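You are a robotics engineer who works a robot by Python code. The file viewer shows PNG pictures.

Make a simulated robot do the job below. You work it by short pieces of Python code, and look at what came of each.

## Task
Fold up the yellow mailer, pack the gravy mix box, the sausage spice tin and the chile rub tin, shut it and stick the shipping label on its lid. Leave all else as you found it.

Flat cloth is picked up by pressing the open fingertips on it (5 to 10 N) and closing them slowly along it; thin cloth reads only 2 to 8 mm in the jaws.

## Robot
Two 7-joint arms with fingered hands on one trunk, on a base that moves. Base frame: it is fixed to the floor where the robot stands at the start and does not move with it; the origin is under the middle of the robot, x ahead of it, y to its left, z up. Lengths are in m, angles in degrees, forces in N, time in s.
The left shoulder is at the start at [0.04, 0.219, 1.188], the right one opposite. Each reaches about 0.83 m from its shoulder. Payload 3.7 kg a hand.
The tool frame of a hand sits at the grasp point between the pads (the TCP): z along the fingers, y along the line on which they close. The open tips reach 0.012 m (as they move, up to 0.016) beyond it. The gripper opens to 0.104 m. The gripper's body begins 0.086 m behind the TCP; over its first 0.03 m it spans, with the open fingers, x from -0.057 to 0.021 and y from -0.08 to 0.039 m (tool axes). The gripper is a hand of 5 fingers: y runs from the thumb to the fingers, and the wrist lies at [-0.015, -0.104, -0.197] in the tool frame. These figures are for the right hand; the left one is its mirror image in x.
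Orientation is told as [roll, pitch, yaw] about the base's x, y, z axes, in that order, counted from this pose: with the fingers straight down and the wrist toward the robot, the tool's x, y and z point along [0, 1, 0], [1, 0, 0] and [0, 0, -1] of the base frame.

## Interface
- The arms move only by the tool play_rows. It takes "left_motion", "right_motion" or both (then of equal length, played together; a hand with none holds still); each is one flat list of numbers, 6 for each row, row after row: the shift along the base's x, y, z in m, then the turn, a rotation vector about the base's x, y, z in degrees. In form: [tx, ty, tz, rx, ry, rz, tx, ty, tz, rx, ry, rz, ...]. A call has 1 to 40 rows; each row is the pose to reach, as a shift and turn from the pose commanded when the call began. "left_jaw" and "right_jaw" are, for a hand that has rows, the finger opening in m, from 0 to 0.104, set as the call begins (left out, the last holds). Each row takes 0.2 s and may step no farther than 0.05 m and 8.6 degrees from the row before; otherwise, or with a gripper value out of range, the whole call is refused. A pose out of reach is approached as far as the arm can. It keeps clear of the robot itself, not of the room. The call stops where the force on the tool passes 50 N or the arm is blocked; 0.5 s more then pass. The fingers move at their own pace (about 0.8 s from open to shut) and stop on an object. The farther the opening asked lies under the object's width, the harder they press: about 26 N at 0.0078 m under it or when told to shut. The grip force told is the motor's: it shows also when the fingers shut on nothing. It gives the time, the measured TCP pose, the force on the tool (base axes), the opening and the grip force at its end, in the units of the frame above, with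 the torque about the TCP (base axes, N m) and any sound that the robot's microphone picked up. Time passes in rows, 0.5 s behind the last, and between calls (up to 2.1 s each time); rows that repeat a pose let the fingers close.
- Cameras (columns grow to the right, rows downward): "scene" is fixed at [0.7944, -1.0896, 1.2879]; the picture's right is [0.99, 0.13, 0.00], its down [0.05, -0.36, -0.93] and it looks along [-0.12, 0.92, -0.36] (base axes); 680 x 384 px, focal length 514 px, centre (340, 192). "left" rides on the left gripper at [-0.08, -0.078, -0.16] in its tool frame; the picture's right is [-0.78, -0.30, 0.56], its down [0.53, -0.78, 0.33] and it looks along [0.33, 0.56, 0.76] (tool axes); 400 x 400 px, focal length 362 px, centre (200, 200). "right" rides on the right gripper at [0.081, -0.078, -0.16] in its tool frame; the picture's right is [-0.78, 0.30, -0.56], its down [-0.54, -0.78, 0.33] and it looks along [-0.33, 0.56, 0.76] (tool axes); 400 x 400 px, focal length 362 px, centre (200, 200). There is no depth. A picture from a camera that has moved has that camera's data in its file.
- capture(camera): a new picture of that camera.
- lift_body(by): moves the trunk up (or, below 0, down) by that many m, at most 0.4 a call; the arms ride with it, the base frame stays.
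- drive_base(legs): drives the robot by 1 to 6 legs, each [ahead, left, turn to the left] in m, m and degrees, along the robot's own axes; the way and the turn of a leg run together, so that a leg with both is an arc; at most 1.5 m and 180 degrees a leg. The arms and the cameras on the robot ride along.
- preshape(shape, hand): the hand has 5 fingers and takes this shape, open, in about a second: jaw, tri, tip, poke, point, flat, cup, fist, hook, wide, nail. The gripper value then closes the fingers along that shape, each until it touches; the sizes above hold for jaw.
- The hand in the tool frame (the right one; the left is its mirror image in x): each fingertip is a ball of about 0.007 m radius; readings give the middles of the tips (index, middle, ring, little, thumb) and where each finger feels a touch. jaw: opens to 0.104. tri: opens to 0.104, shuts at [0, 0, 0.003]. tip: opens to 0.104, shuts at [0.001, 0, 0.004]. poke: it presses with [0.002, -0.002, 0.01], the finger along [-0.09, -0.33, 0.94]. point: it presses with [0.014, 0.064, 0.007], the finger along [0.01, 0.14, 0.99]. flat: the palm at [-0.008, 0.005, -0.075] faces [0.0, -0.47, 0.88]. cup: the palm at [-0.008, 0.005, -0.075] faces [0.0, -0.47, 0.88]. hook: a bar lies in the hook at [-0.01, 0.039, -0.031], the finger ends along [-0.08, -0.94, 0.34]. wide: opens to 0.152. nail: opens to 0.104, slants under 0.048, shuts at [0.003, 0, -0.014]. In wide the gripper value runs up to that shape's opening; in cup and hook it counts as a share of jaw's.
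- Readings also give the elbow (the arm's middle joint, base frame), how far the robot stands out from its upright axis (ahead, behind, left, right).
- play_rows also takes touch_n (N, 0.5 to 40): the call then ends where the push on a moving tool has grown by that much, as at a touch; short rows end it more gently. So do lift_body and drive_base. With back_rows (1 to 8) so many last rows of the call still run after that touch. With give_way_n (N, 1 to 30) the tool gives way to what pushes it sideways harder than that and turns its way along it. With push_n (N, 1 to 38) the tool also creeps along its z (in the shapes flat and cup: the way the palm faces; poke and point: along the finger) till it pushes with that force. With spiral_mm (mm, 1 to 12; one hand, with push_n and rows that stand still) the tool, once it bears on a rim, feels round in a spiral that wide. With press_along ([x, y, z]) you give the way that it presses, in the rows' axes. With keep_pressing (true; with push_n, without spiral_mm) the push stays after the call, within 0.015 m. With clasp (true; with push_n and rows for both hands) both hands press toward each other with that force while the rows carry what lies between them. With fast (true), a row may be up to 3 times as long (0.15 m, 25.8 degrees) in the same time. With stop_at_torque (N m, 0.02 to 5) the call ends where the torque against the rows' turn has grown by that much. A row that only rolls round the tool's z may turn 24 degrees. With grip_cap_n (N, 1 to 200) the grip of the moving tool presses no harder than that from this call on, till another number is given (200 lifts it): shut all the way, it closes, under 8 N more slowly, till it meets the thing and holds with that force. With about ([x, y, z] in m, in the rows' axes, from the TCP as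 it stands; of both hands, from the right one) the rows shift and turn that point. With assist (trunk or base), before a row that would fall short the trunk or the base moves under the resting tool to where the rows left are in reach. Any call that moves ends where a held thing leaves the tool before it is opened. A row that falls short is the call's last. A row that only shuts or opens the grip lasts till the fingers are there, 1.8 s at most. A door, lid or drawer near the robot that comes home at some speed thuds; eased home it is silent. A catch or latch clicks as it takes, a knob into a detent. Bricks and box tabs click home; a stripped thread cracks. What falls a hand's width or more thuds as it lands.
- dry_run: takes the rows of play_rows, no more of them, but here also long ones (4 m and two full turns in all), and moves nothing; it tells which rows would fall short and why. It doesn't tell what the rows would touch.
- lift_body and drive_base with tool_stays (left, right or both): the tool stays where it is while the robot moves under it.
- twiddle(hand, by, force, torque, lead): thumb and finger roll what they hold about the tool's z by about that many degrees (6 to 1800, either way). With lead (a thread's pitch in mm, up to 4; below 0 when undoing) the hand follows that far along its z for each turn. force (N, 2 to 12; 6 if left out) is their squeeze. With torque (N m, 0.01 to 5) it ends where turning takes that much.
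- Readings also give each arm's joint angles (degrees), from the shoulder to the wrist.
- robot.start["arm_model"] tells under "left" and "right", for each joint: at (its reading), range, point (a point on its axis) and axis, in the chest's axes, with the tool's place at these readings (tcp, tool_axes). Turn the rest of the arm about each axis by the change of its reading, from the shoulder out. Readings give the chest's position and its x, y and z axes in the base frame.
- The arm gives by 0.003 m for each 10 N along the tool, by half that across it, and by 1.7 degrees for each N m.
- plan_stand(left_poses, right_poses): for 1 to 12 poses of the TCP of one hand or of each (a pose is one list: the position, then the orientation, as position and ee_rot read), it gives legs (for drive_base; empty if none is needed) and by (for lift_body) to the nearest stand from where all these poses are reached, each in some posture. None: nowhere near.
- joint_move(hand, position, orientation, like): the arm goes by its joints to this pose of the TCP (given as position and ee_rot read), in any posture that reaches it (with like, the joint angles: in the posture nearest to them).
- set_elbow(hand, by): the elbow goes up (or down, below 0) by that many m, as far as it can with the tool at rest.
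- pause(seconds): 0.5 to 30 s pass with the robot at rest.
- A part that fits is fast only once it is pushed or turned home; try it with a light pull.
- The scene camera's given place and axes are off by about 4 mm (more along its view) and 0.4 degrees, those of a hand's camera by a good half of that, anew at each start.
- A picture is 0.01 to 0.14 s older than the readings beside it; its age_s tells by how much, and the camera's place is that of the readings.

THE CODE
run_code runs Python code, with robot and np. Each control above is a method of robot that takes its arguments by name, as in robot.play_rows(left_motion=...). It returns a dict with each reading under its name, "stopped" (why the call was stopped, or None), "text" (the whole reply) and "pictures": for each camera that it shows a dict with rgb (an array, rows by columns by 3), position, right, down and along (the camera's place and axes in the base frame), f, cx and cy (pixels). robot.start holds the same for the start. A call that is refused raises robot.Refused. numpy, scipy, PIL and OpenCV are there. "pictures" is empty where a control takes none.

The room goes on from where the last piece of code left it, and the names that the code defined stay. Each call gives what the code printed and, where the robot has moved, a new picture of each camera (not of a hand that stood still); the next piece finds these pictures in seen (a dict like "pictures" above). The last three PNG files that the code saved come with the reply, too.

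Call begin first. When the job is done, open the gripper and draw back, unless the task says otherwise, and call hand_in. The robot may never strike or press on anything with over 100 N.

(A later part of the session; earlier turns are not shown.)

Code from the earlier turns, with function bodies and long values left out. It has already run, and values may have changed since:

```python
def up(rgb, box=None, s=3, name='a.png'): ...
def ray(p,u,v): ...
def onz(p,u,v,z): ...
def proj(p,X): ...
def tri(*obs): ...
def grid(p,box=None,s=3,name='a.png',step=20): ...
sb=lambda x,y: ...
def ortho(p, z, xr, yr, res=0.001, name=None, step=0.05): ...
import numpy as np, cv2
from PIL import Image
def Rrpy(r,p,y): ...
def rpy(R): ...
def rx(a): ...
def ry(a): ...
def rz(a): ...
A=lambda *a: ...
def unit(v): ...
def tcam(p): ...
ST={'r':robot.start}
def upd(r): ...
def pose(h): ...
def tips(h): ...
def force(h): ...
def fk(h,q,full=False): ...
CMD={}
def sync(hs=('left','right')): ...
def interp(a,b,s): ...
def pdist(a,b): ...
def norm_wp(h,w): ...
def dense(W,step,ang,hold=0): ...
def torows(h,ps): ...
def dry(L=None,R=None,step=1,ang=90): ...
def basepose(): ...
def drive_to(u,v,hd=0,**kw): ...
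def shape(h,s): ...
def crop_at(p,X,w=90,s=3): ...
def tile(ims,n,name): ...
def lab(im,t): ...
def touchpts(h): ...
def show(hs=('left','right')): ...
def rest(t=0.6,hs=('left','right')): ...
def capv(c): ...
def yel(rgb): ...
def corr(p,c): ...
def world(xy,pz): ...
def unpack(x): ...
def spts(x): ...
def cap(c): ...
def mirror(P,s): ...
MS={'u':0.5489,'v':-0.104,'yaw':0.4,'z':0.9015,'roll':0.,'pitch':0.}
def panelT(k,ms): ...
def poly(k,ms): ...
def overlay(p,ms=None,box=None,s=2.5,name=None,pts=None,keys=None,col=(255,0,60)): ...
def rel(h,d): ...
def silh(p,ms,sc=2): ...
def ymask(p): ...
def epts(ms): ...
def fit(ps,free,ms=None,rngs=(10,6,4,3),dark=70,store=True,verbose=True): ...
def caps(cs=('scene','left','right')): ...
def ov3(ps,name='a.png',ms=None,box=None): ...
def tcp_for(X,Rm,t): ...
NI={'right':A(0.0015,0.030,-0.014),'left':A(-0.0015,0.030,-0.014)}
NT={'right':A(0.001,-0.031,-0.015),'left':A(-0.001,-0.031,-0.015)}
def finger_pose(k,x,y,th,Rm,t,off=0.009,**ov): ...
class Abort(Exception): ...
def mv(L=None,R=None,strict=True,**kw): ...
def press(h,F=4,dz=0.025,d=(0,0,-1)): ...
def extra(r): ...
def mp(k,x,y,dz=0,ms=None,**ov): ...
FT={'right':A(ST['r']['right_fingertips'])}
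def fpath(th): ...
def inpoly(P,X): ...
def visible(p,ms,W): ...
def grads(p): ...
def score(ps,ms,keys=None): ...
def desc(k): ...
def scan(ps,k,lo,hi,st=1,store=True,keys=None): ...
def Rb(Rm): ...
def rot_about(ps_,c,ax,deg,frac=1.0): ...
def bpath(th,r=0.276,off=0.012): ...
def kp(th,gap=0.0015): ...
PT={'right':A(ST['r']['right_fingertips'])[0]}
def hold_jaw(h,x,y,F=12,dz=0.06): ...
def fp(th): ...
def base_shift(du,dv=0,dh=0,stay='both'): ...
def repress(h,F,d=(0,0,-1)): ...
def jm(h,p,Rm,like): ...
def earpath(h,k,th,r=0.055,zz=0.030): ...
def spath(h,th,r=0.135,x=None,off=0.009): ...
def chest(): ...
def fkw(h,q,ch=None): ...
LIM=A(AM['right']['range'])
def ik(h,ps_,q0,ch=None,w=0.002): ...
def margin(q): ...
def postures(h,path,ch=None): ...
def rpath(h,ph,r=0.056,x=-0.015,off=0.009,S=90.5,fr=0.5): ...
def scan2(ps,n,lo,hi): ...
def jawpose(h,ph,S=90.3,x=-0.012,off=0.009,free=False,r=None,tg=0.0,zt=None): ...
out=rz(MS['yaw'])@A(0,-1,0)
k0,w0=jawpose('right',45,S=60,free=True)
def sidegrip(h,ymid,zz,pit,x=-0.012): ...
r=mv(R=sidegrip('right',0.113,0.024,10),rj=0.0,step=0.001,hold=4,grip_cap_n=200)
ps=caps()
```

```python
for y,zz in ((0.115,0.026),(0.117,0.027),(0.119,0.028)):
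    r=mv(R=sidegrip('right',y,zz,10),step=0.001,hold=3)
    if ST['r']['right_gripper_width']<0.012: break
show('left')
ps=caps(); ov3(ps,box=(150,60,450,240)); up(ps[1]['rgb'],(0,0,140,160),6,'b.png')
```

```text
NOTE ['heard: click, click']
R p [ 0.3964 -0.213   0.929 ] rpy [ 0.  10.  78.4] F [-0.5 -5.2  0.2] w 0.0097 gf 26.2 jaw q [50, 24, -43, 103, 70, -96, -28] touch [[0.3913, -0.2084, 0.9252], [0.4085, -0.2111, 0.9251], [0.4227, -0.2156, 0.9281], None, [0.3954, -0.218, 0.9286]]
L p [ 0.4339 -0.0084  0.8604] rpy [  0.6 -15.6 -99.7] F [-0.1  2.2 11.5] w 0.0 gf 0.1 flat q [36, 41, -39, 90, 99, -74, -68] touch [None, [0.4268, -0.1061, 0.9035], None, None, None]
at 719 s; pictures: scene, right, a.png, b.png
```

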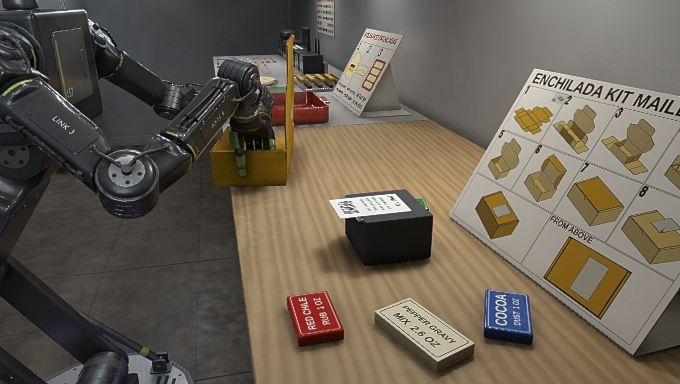

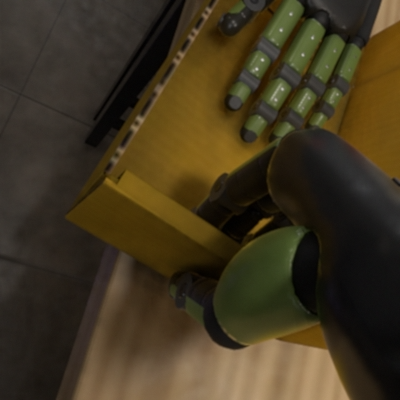

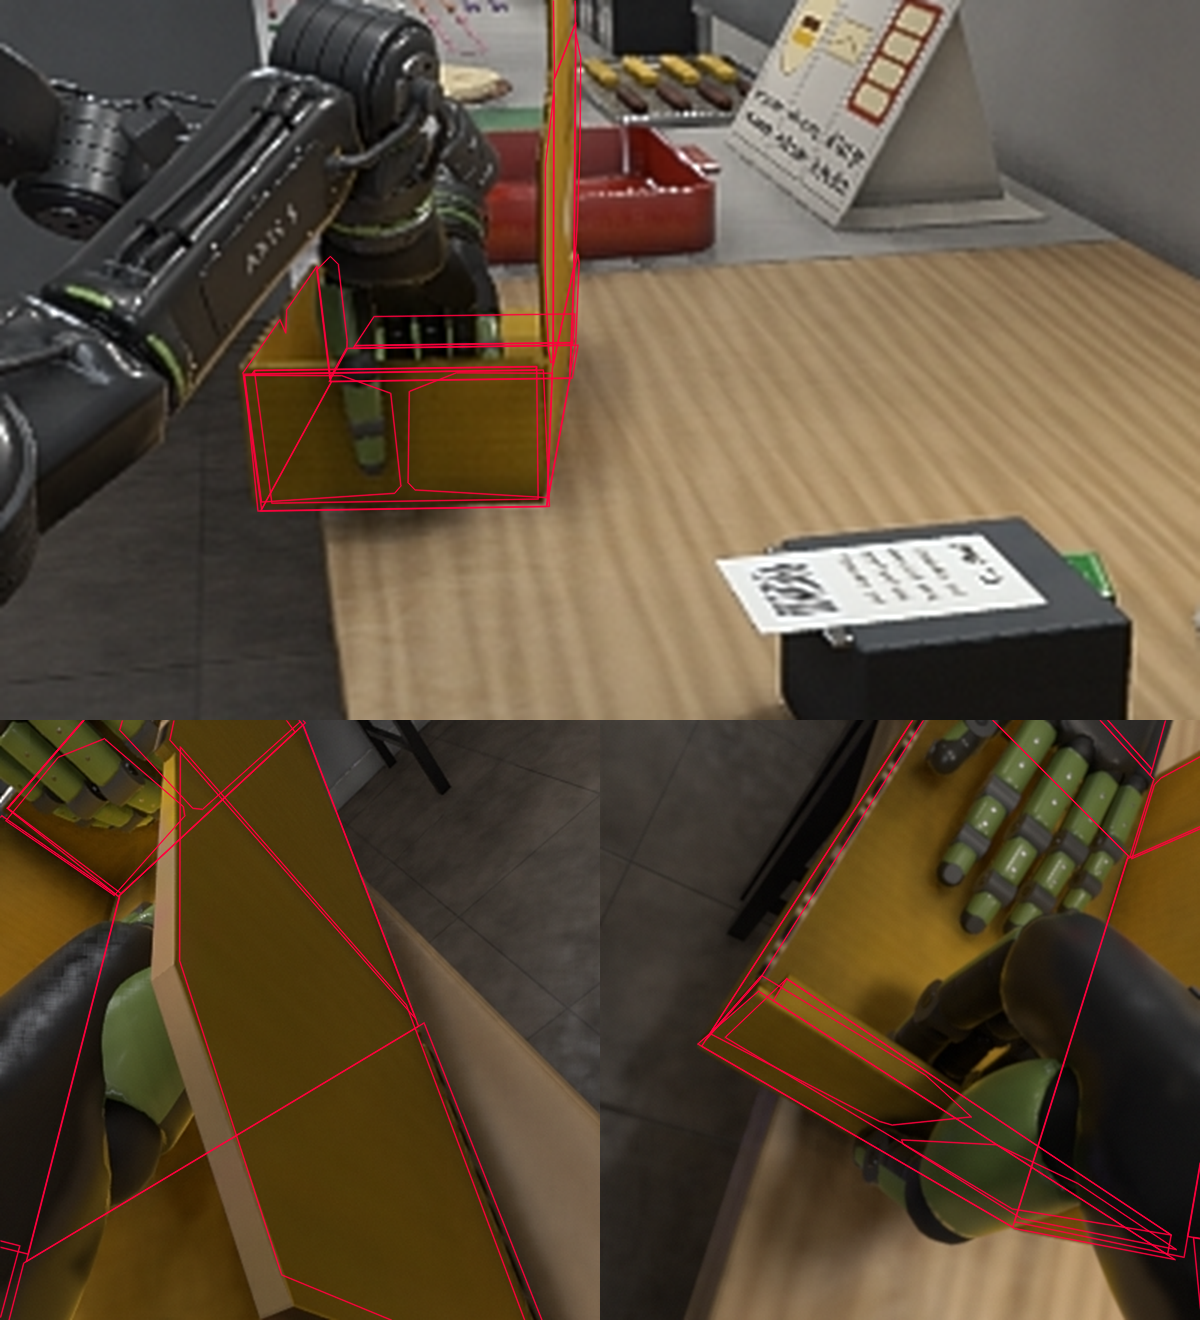

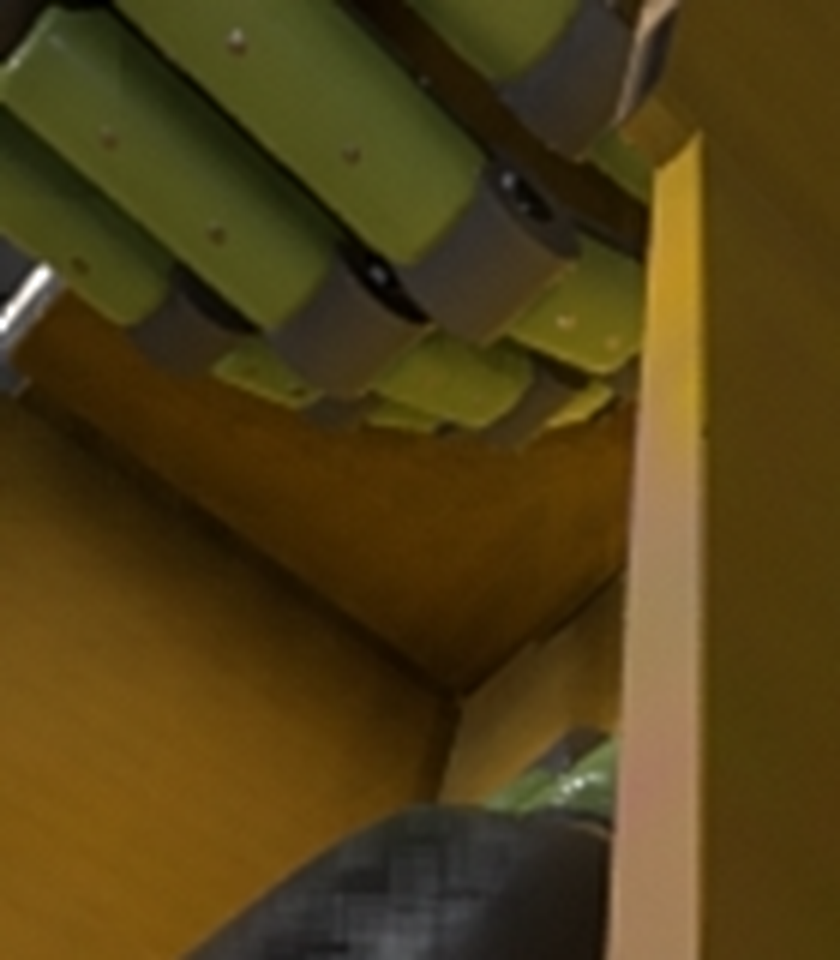

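```python
import inspect
print(MS)
print(FT,PT,NI,NT)
ps=caps()
ov3(ps)
```

```text
{'u': 0.43082769543176885, 'v': -0.10313857393156468, 'yaw': -11.545483711970201, 'z': 0.9015, 'roll': 0.0, 'pitch': 0, 'F': 88, 'B': 85.5, 'lid': 2.0, 'tuck': 1, 'eFL': 0.0, 'eBL': 0.0, 'SL': 0.0, 'TL': 0.0, 'IL': 0.0, 'dL': 0.0, 'eFR': 93, 'eBR': 90, 'SR': 90, 'TR': 90, 'IR': 90, 'dR': 0.0}
{'right': array([[ 0.0116,  0.096 , -0.0244],
       [-0.0116,  0.1056, -0.0191],
       [-0.0314,  0.095 , -0.0205],
       [-0.0547,  0.076 , -0.0368],
       [ 0.0404,  0.0559, -0.0464]]), 'left': array([[-0.0108,  0.0934, -0.0208],
       [ 0.0109,  0.1059, -0.0191],
       [ 0.0326,  0.0984, -0.0241],
       [ 0.0551,  0.0748, -0.0362],
       [-0.0409,  0.056 , -0.0472]])} {'right': array([0.0138, 0.0624, 0.0002]), 'left': array([-0.0138,  0.0624,  0.0002])} {'right': array([ 0.0015,  0.03  , -0.014 ]), 'left': array([-0.0015,  0.03  , -0.014 ])} {'right': array([ 0.001, -0.031, -0.015]), 'left': array([-0.001, -0.031, -0.015])}
at 719 s; pictures: a.png
```

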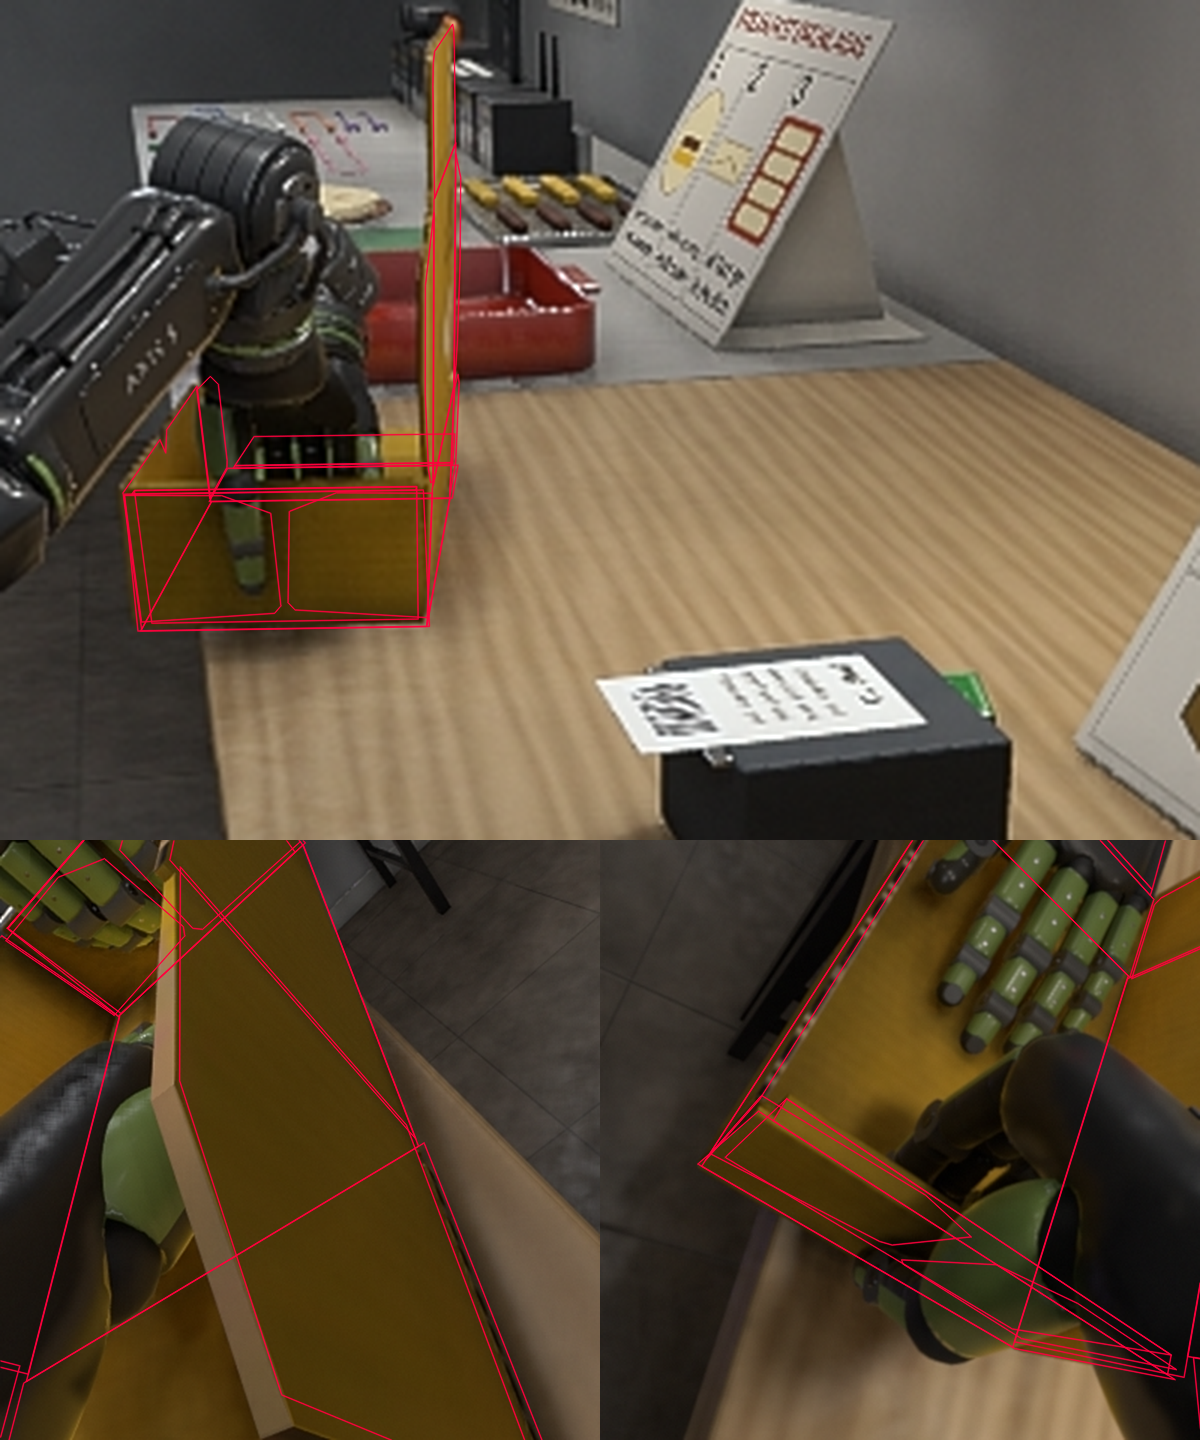

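```python
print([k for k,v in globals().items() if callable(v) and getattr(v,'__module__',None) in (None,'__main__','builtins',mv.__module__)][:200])
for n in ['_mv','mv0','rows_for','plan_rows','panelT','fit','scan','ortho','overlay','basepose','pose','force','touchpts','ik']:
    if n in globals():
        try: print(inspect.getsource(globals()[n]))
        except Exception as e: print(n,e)
show()
print(basepose())
```

```text
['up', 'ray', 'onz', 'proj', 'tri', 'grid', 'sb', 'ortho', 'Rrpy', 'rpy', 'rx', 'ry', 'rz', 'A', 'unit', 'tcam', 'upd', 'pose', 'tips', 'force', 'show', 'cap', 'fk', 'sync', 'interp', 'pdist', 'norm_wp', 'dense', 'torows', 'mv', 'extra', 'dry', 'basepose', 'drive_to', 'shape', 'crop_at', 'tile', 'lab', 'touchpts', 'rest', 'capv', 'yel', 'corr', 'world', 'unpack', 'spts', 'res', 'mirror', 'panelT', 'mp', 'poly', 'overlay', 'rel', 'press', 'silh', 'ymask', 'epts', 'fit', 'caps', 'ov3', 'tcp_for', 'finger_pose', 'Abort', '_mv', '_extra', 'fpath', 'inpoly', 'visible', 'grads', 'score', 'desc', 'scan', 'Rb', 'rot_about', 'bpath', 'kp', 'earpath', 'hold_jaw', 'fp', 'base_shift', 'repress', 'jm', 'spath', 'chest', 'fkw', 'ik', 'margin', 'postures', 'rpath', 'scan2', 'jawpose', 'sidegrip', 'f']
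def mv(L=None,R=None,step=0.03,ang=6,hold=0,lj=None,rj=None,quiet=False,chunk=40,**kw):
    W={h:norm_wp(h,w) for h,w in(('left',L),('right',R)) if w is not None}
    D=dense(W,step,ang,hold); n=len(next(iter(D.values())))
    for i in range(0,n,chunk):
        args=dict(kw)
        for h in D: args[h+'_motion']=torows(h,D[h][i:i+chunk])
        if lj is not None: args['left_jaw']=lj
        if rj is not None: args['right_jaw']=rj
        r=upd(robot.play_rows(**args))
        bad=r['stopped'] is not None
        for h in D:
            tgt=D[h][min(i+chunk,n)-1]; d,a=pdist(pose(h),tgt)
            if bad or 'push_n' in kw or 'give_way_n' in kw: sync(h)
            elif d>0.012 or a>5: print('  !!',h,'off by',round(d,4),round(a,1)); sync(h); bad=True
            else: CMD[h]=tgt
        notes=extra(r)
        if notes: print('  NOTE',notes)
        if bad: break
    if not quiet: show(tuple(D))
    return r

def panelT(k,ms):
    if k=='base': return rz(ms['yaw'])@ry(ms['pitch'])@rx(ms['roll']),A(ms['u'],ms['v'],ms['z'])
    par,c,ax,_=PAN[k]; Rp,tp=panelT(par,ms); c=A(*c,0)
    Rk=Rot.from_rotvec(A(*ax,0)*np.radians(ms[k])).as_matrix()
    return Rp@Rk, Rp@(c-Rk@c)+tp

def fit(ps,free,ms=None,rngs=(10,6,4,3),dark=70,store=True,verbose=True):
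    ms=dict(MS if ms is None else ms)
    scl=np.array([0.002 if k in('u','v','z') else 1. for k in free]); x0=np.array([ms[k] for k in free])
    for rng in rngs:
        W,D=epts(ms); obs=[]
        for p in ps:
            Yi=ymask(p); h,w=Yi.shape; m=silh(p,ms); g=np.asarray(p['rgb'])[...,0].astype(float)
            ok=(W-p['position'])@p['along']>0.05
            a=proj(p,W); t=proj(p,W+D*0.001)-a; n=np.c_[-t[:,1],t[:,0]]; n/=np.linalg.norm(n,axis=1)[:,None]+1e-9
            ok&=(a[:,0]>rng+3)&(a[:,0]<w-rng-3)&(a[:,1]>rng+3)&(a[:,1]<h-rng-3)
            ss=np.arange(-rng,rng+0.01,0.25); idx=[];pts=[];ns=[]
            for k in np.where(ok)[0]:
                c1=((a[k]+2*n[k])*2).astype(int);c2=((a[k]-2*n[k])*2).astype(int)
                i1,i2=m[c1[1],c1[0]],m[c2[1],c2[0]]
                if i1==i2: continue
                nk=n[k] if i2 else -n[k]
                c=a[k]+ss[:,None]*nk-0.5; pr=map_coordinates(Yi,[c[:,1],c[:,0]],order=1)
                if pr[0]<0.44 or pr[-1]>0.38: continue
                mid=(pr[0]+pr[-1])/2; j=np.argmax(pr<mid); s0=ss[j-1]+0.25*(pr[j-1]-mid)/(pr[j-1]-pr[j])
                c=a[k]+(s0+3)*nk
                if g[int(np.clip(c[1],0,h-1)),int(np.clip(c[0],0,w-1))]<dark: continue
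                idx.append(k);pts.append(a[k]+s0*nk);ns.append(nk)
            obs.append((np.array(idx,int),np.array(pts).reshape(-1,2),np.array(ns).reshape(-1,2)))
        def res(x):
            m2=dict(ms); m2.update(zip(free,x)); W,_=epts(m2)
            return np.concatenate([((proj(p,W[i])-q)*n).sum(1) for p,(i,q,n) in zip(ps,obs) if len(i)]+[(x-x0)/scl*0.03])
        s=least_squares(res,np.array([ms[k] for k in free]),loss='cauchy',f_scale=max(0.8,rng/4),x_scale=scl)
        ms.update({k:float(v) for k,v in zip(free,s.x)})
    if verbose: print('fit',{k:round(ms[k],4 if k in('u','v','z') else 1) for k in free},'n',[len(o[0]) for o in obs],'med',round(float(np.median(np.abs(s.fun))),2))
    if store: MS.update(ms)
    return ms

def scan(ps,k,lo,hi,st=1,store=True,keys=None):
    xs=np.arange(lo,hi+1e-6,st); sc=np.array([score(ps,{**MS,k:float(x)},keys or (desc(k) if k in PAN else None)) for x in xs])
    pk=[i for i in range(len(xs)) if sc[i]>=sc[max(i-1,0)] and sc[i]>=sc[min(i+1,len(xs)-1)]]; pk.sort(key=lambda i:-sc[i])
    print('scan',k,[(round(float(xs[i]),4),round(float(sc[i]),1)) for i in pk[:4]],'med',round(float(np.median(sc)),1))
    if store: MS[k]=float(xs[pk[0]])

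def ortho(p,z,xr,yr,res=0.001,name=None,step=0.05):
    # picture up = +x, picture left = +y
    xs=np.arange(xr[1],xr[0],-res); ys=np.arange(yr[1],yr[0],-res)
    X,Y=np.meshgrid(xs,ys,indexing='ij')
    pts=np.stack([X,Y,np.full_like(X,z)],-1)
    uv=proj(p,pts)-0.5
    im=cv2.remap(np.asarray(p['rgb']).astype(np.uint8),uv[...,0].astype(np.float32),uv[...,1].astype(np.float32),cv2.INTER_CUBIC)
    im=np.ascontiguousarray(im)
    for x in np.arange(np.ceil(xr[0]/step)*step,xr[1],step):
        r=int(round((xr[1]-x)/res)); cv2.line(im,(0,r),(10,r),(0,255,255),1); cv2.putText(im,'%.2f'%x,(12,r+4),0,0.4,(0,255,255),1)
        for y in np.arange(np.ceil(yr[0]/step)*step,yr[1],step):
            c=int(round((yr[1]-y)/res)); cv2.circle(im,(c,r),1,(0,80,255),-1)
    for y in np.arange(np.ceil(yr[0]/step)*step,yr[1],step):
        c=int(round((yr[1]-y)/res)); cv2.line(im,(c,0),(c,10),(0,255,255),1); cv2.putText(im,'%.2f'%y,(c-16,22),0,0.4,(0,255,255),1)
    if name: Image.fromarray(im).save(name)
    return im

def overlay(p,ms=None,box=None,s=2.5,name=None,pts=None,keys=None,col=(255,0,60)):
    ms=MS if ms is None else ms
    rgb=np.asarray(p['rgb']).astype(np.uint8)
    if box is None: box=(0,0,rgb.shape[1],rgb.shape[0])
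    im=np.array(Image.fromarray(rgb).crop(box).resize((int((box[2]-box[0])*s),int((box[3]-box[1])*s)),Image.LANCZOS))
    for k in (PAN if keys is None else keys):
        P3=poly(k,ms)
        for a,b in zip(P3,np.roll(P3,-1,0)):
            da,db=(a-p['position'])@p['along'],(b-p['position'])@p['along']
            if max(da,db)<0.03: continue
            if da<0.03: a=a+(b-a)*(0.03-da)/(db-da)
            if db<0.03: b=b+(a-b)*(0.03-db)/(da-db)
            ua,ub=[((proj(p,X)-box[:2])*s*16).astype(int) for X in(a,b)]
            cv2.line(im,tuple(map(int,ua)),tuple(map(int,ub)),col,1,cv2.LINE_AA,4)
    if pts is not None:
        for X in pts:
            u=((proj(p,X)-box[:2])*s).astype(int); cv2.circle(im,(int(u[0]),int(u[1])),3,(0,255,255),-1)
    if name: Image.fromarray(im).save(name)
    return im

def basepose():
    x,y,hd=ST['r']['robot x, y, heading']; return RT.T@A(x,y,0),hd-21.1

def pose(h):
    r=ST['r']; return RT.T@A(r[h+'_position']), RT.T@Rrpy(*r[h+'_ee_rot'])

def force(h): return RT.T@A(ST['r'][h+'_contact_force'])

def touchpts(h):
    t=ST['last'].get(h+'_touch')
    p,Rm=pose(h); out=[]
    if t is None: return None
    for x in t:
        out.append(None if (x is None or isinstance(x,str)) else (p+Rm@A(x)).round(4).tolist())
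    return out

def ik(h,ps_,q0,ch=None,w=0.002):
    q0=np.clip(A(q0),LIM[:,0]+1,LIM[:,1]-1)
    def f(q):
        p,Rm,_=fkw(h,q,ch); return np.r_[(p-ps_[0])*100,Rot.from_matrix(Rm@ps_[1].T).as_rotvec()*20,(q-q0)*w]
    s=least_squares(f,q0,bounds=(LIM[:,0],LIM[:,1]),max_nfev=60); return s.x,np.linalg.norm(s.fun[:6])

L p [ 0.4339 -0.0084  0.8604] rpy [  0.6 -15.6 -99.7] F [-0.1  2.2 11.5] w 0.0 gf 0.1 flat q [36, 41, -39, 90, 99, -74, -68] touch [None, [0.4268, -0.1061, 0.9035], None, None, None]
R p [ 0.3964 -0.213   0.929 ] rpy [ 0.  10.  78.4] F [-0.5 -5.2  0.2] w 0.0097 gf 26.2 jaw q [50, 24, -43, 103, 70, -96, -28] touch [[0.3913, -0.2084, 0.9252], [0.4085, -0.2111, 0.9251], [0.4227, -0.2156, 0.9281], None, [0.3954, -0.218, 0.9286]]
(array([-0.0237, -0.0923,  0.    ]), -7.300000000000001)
at 719 s; pictures: none, as the robot has not moved
```

```python
print(LIM)
sync()
mv(L=[rel('left',(0,0,0.02)),rel('left',(-0.003,0.0,0.13))],step=0.02)
mv(L=[rel('left',(-0.03,0.08,0.07))],step=0.03)
def about(h,c,Rm,d=(0,0,0)):
    p,R0=CMD[h]; return (A(c)+Rm@(p-A(c))+A(d),Rm@R0)
c=A(MS['u'],MS['v'],0.9)
dry(R=[about('right',c,rz(a)) for a in (8,16,23)])
ps=caps(); ov3(ps)
```

```text
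[[ -66.  170.]
 [ -23.  147.]
 [-147.  147.]
 [   2.  144.]
 [-164.  164.]
 [-115.  115.]
 [-172.  172.]]
  NOTE ['heard: click, click']
L p [ 0.4291 -0.0083  0.9815] rpy [ -0.2 -13.1 -99.6] F [-0.6 -0.4  0.3] w 0.0 gf 0.1 flat q [48, 43, -36, 99, 102, -83, -50] touch None
L p [0.4009 0.0736 1.0521] rpy [  0.1 -13.2 -99.6] F [-0.1 -0.7  0. ] w 0.0 gf 0.0 flat q [49, 55, -26, 104, 114, -91, -49] touch None
every row is in reach
right fingertips at the last pose, as now bent (base frame): [[0.48, -0.04, 0.927], [0.493, -0.03, 0.927], [0.508, -0.021, 0.931], [0.519, -0.011, 0.941], [0.496, -0.052, 0.931]]
at 723 s; pictures: scene, left, a.png
```

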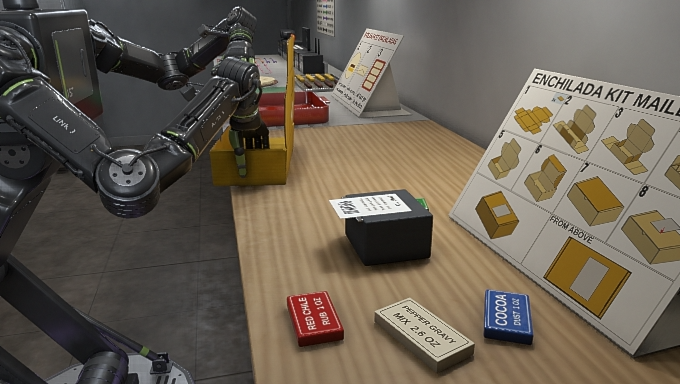

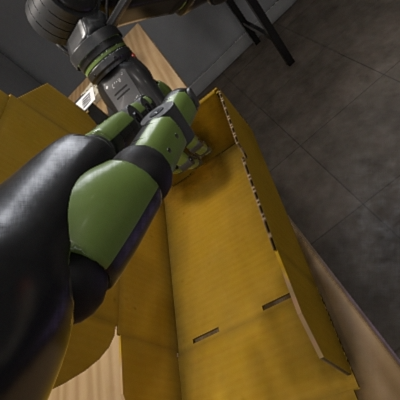

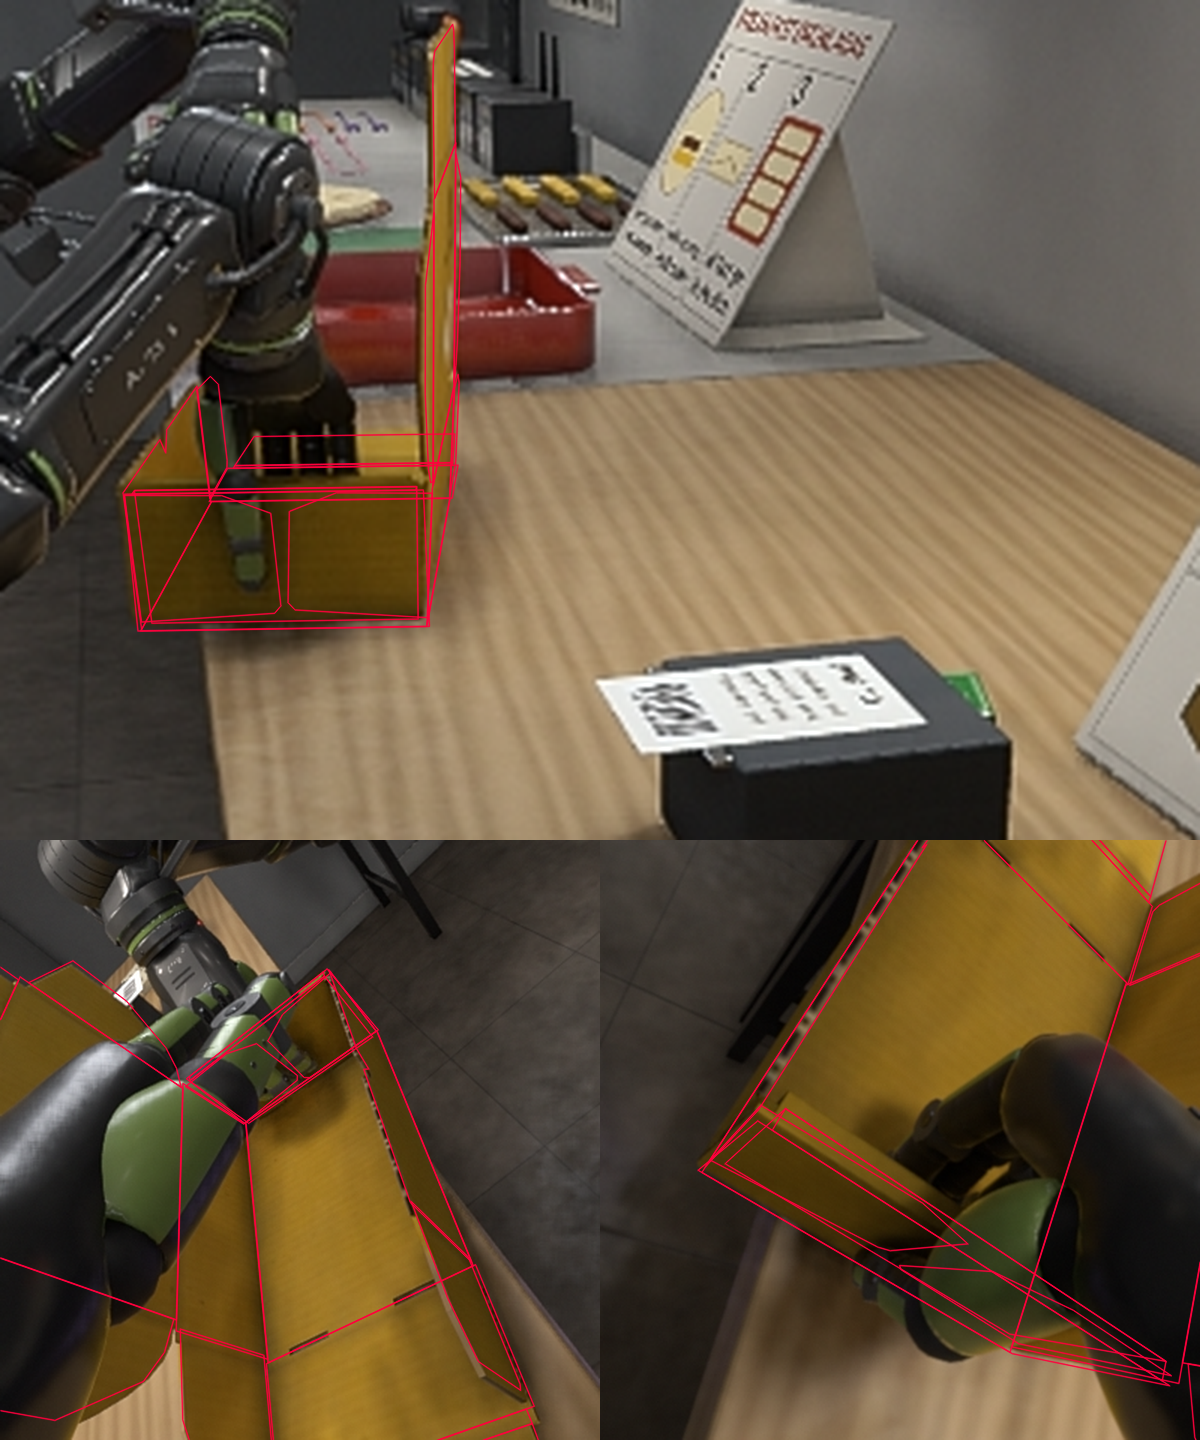

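```python
sync('right')
mv(R=[rel('right',(0,0,0))],rj=0.05,hold=4)
ps=caps(); 
ims=[overlay(ps[1],box=(130,60,330,260),s=3,keys=['SR','IR','base']),overlay(ps[2],box=(0,100,300,400),s=2,keys=[])]
Image.fromarray(np.hstack(ims)).save('a.png')
```

```text
NOTE ['heard: click, click']
R p [ 0.3959 -0.2113  0.931 ] rpy [-0.1  9.8 78.5] F [ 0.   0.  -0.2] w 0.0502 gf 0.0 jaw q [50, 24, -43, 103, 70, -96, -28] touch None
at 726 s; pictures: scene, right, a.png
```

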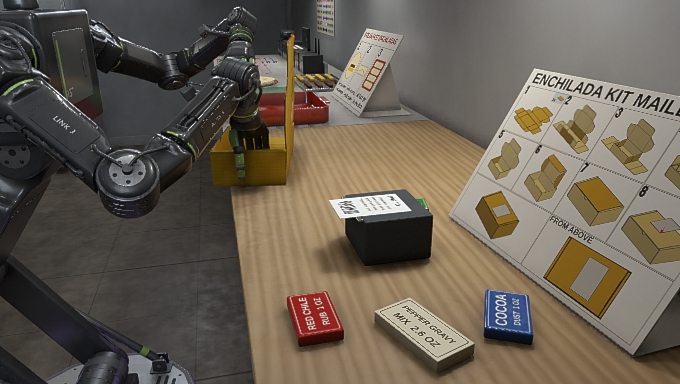

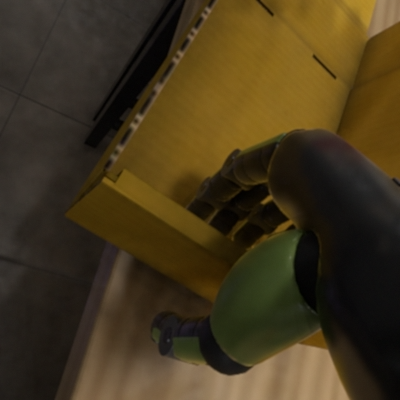

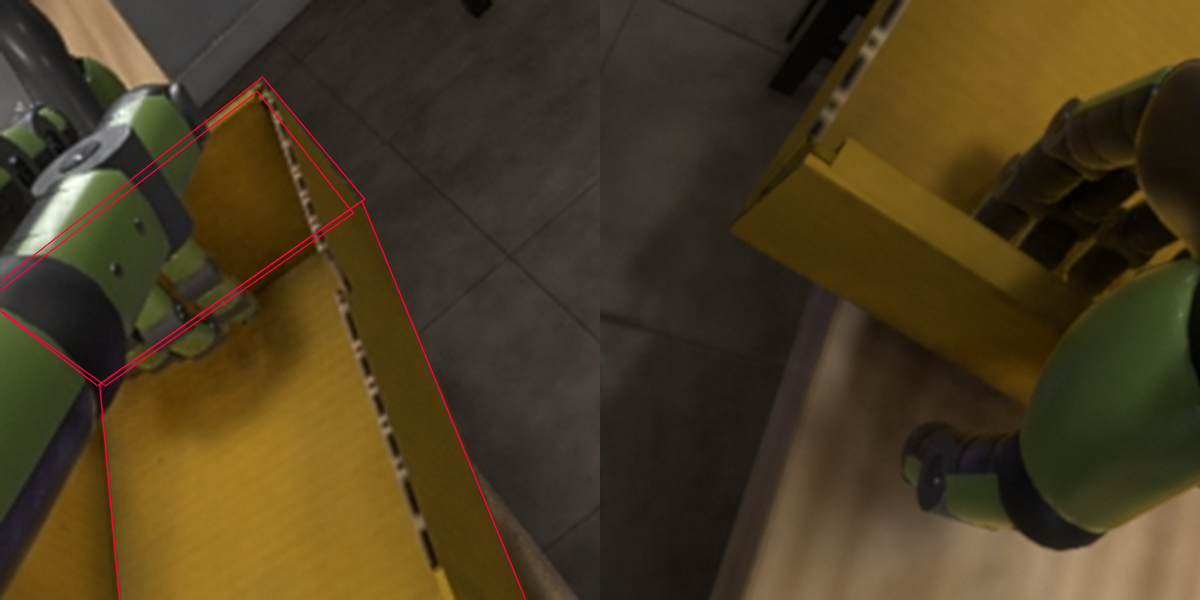

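```python
mv(R=[sidegrip('right',0.1145,0.030,6)],rj=0.03,step=0.01)
mv(R=[rel('right',(0,0,0))],rj=0.0,hold=5,grip_cap_n=12)
c=A(MS['u'],MS['v'],0.9)
W=[about('right',c,rz(a),(0,0,0.001)) for a in (4,8,12,16,20,23)]
mv(R=W,step=0.01,ang=3)
MS['yaw']+=23
ps=caps(); ov3(ps)
```

```text
R p [ 0.396  -0.2153  0.9325] rpy [-0.2  6.1 78.5] F [ 0.6 -0.4 -0.5] w 0.0362 gf 3.1 jaw q [48, 26, -40, 104, 72, -94, -30] touch None
R p [ 0.3962 -0.2148  0.9324] rpy [-0.1  6.2 78.6] F [ 0.  -0.   0.2] w 0.0038 gf 12.2 jaw q [48, 26, -40, 104, 72, -94, -30] touch [[0.3904, -0.2118, 0.9284], [0.4067, -0.2151, 0.928], [0.424, -0.2198, 0.9319], [0.4379, -0.2235, 0.9436], [0.3941, -0.2218, 0.9313]]
R p [ 0.4427 -0.2185  0.9342] rpy [  0.    5.8 101.2] F [-0.3 -0.3 -0.2] w 0.0034 gf 12.6 jaw q [57, 20, -43, 82, 80, -100, -59] touch [[0.4359, -0.2166, 0.9286], [0.4523, -0.2156, 0.9306], None, None, [0.4445, -0.2261, 0.933]]
at 732 s; pictures: scene, right, a.png
```

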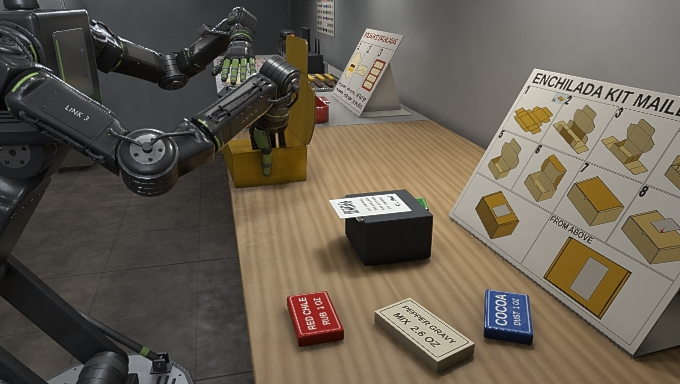

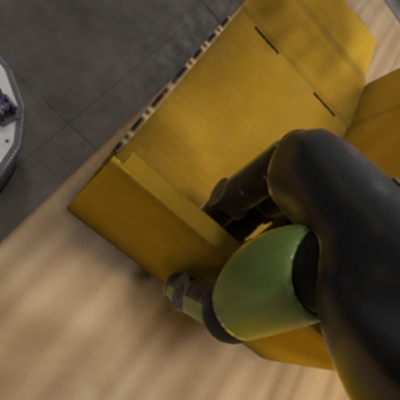

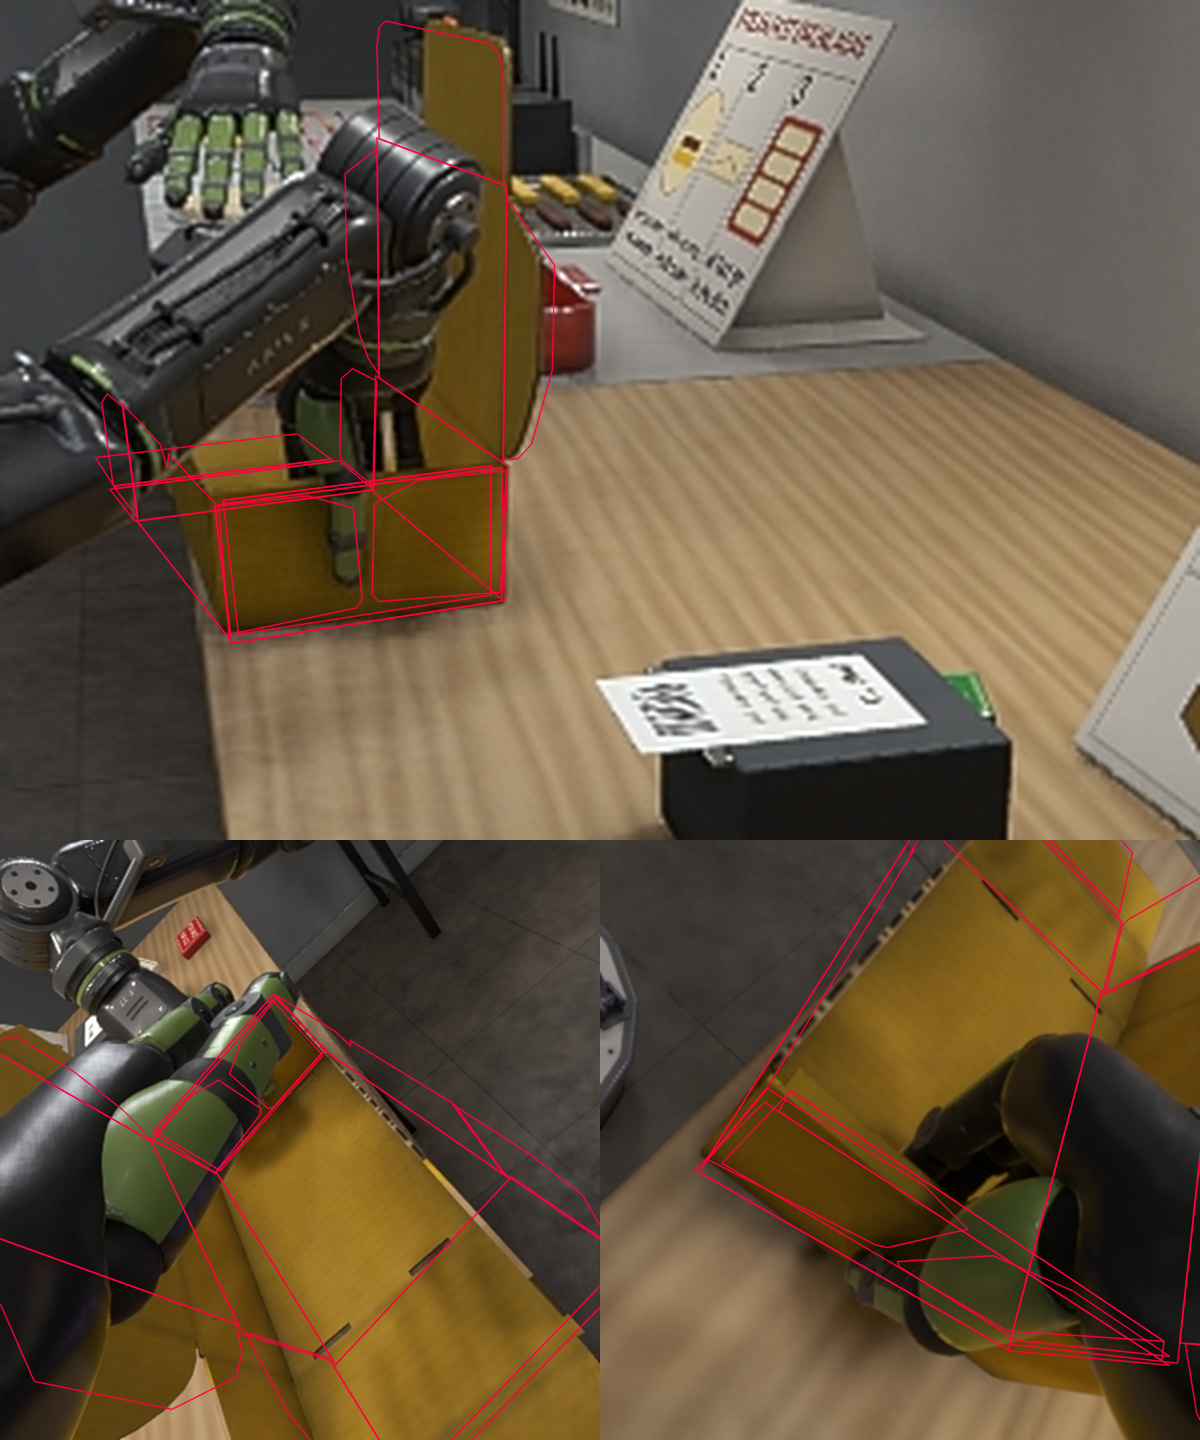

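```python
MS['yaw']=4; MS['u']=0.443
fit(ps,['u','v','yaw'],dark=0,rngs=(12,8,5,3))
base_shift(0,-0.02,14.6,stay='right')
show()
ps=caps(); fit(ps,['u','v','yaw'],dark=0,rngs=(6,4,3)); ov3(ps)
```

```text
fit {'u': 0.4459, 'v': -0.1036, 'yaw': 2.9} n [230, 63, 47] med 0.83
base (array([-0.0215, -0.1096,  0.    ]), 7.399999999999999) None []
L p [0.3492 0.1535 1.0525] rpy [  0.1 -13.2 -84.8] F [ 0.5  0.1 -0.3] w 0.0 gf 0.0 flat q [49, 55, -26, 104, 114, -91, -49] touch None
R p [ 0.4427 -0.2186  0.9346] rpy [  0.1   6.  101.5] F [ 0.7  0.4 -0.7] w 0.0034 gf 12.4 jaw q [47, 36, -34, 98, 83, -98, -49] touch [[0.4359, -0.2172, 0.9304], [0.4525, -0.2158, 0.9303], None, None, [0.4452, -0.2259, 0.9335]]
fit {'u': 0.4403, 'v': -0.1035, 'yaw': 5.4} n [170, 82, 63] med 0.65
at 735 s; pictures: scene, left, a.png
```

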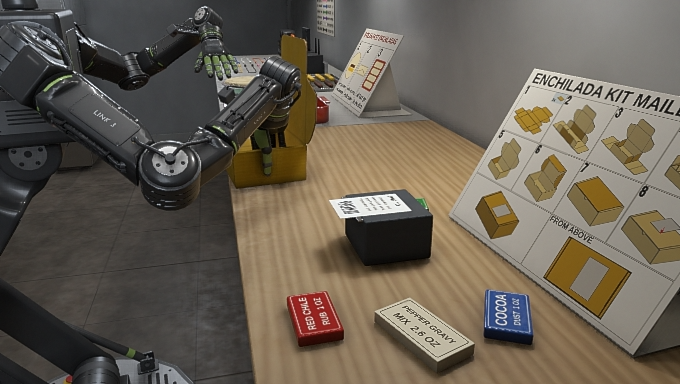

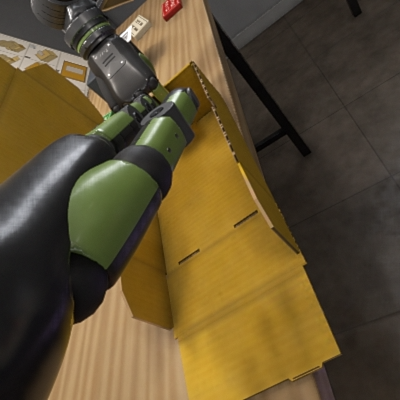

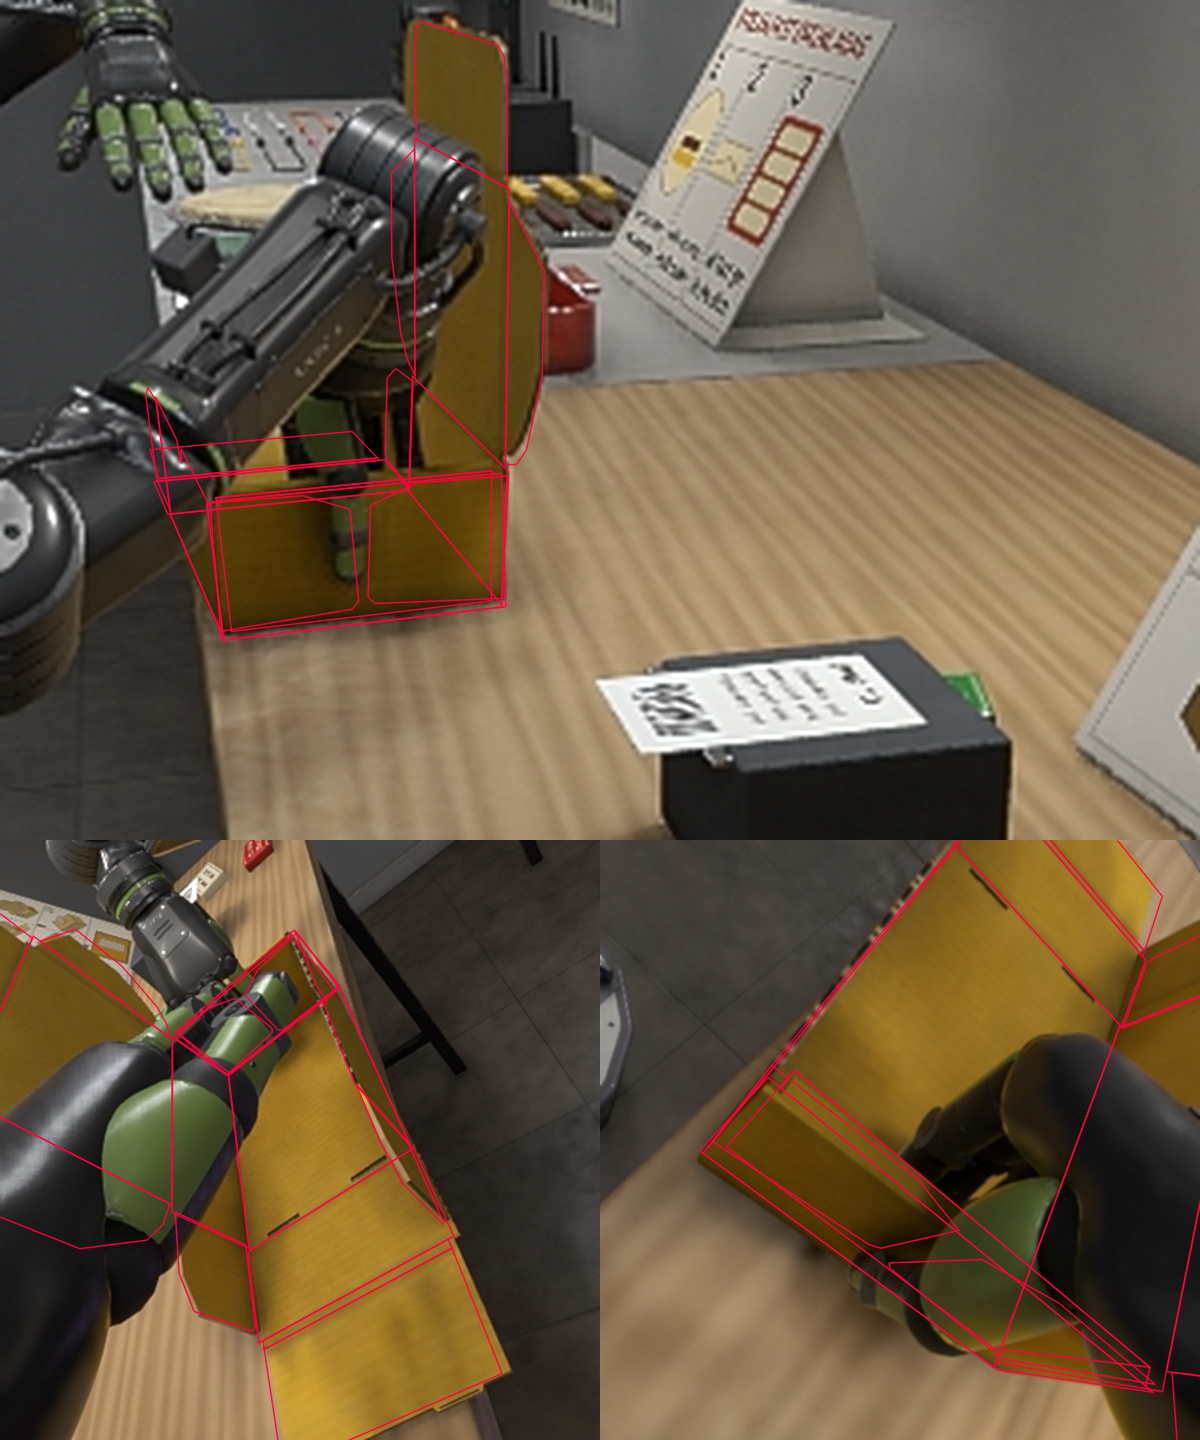

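```python
sync('right')
c=CMD['right'][0].copy()
mv(R=[about('right',c,rz(a),(0,0,0)) for a in (2,4,6)],step=0.01,ang=2,hold=5,grip_cap_n=16,rj=0.0)
ps=caps(); MS['yaw']=10; MS['u']=0.432; fit(ps,['u','v','yaw'],dark=0,rngs=(10,6,4,3)); ov3(ps)
```

```text
R p [ 0.4406 -0.2201  0.9367] rpy [  0.1   5.9 107.1] F [ 0.  0. -0.] w 0.002 gf 15.8 jaw q [48, 36, -35, 96, 85, -100, -55] touch [[0.4342, -0.2189, 0.9304], [0.4511, -0.2164, 0.9332], None, None, [0.4432, -0.2264, 0.9357]]
fit {'u': 0.4369, 'v': -0.1064, 'yaw': 8.6} n [155, 144, 67] med 0.74
at 736 s; pictures: scene, right, a.png
```

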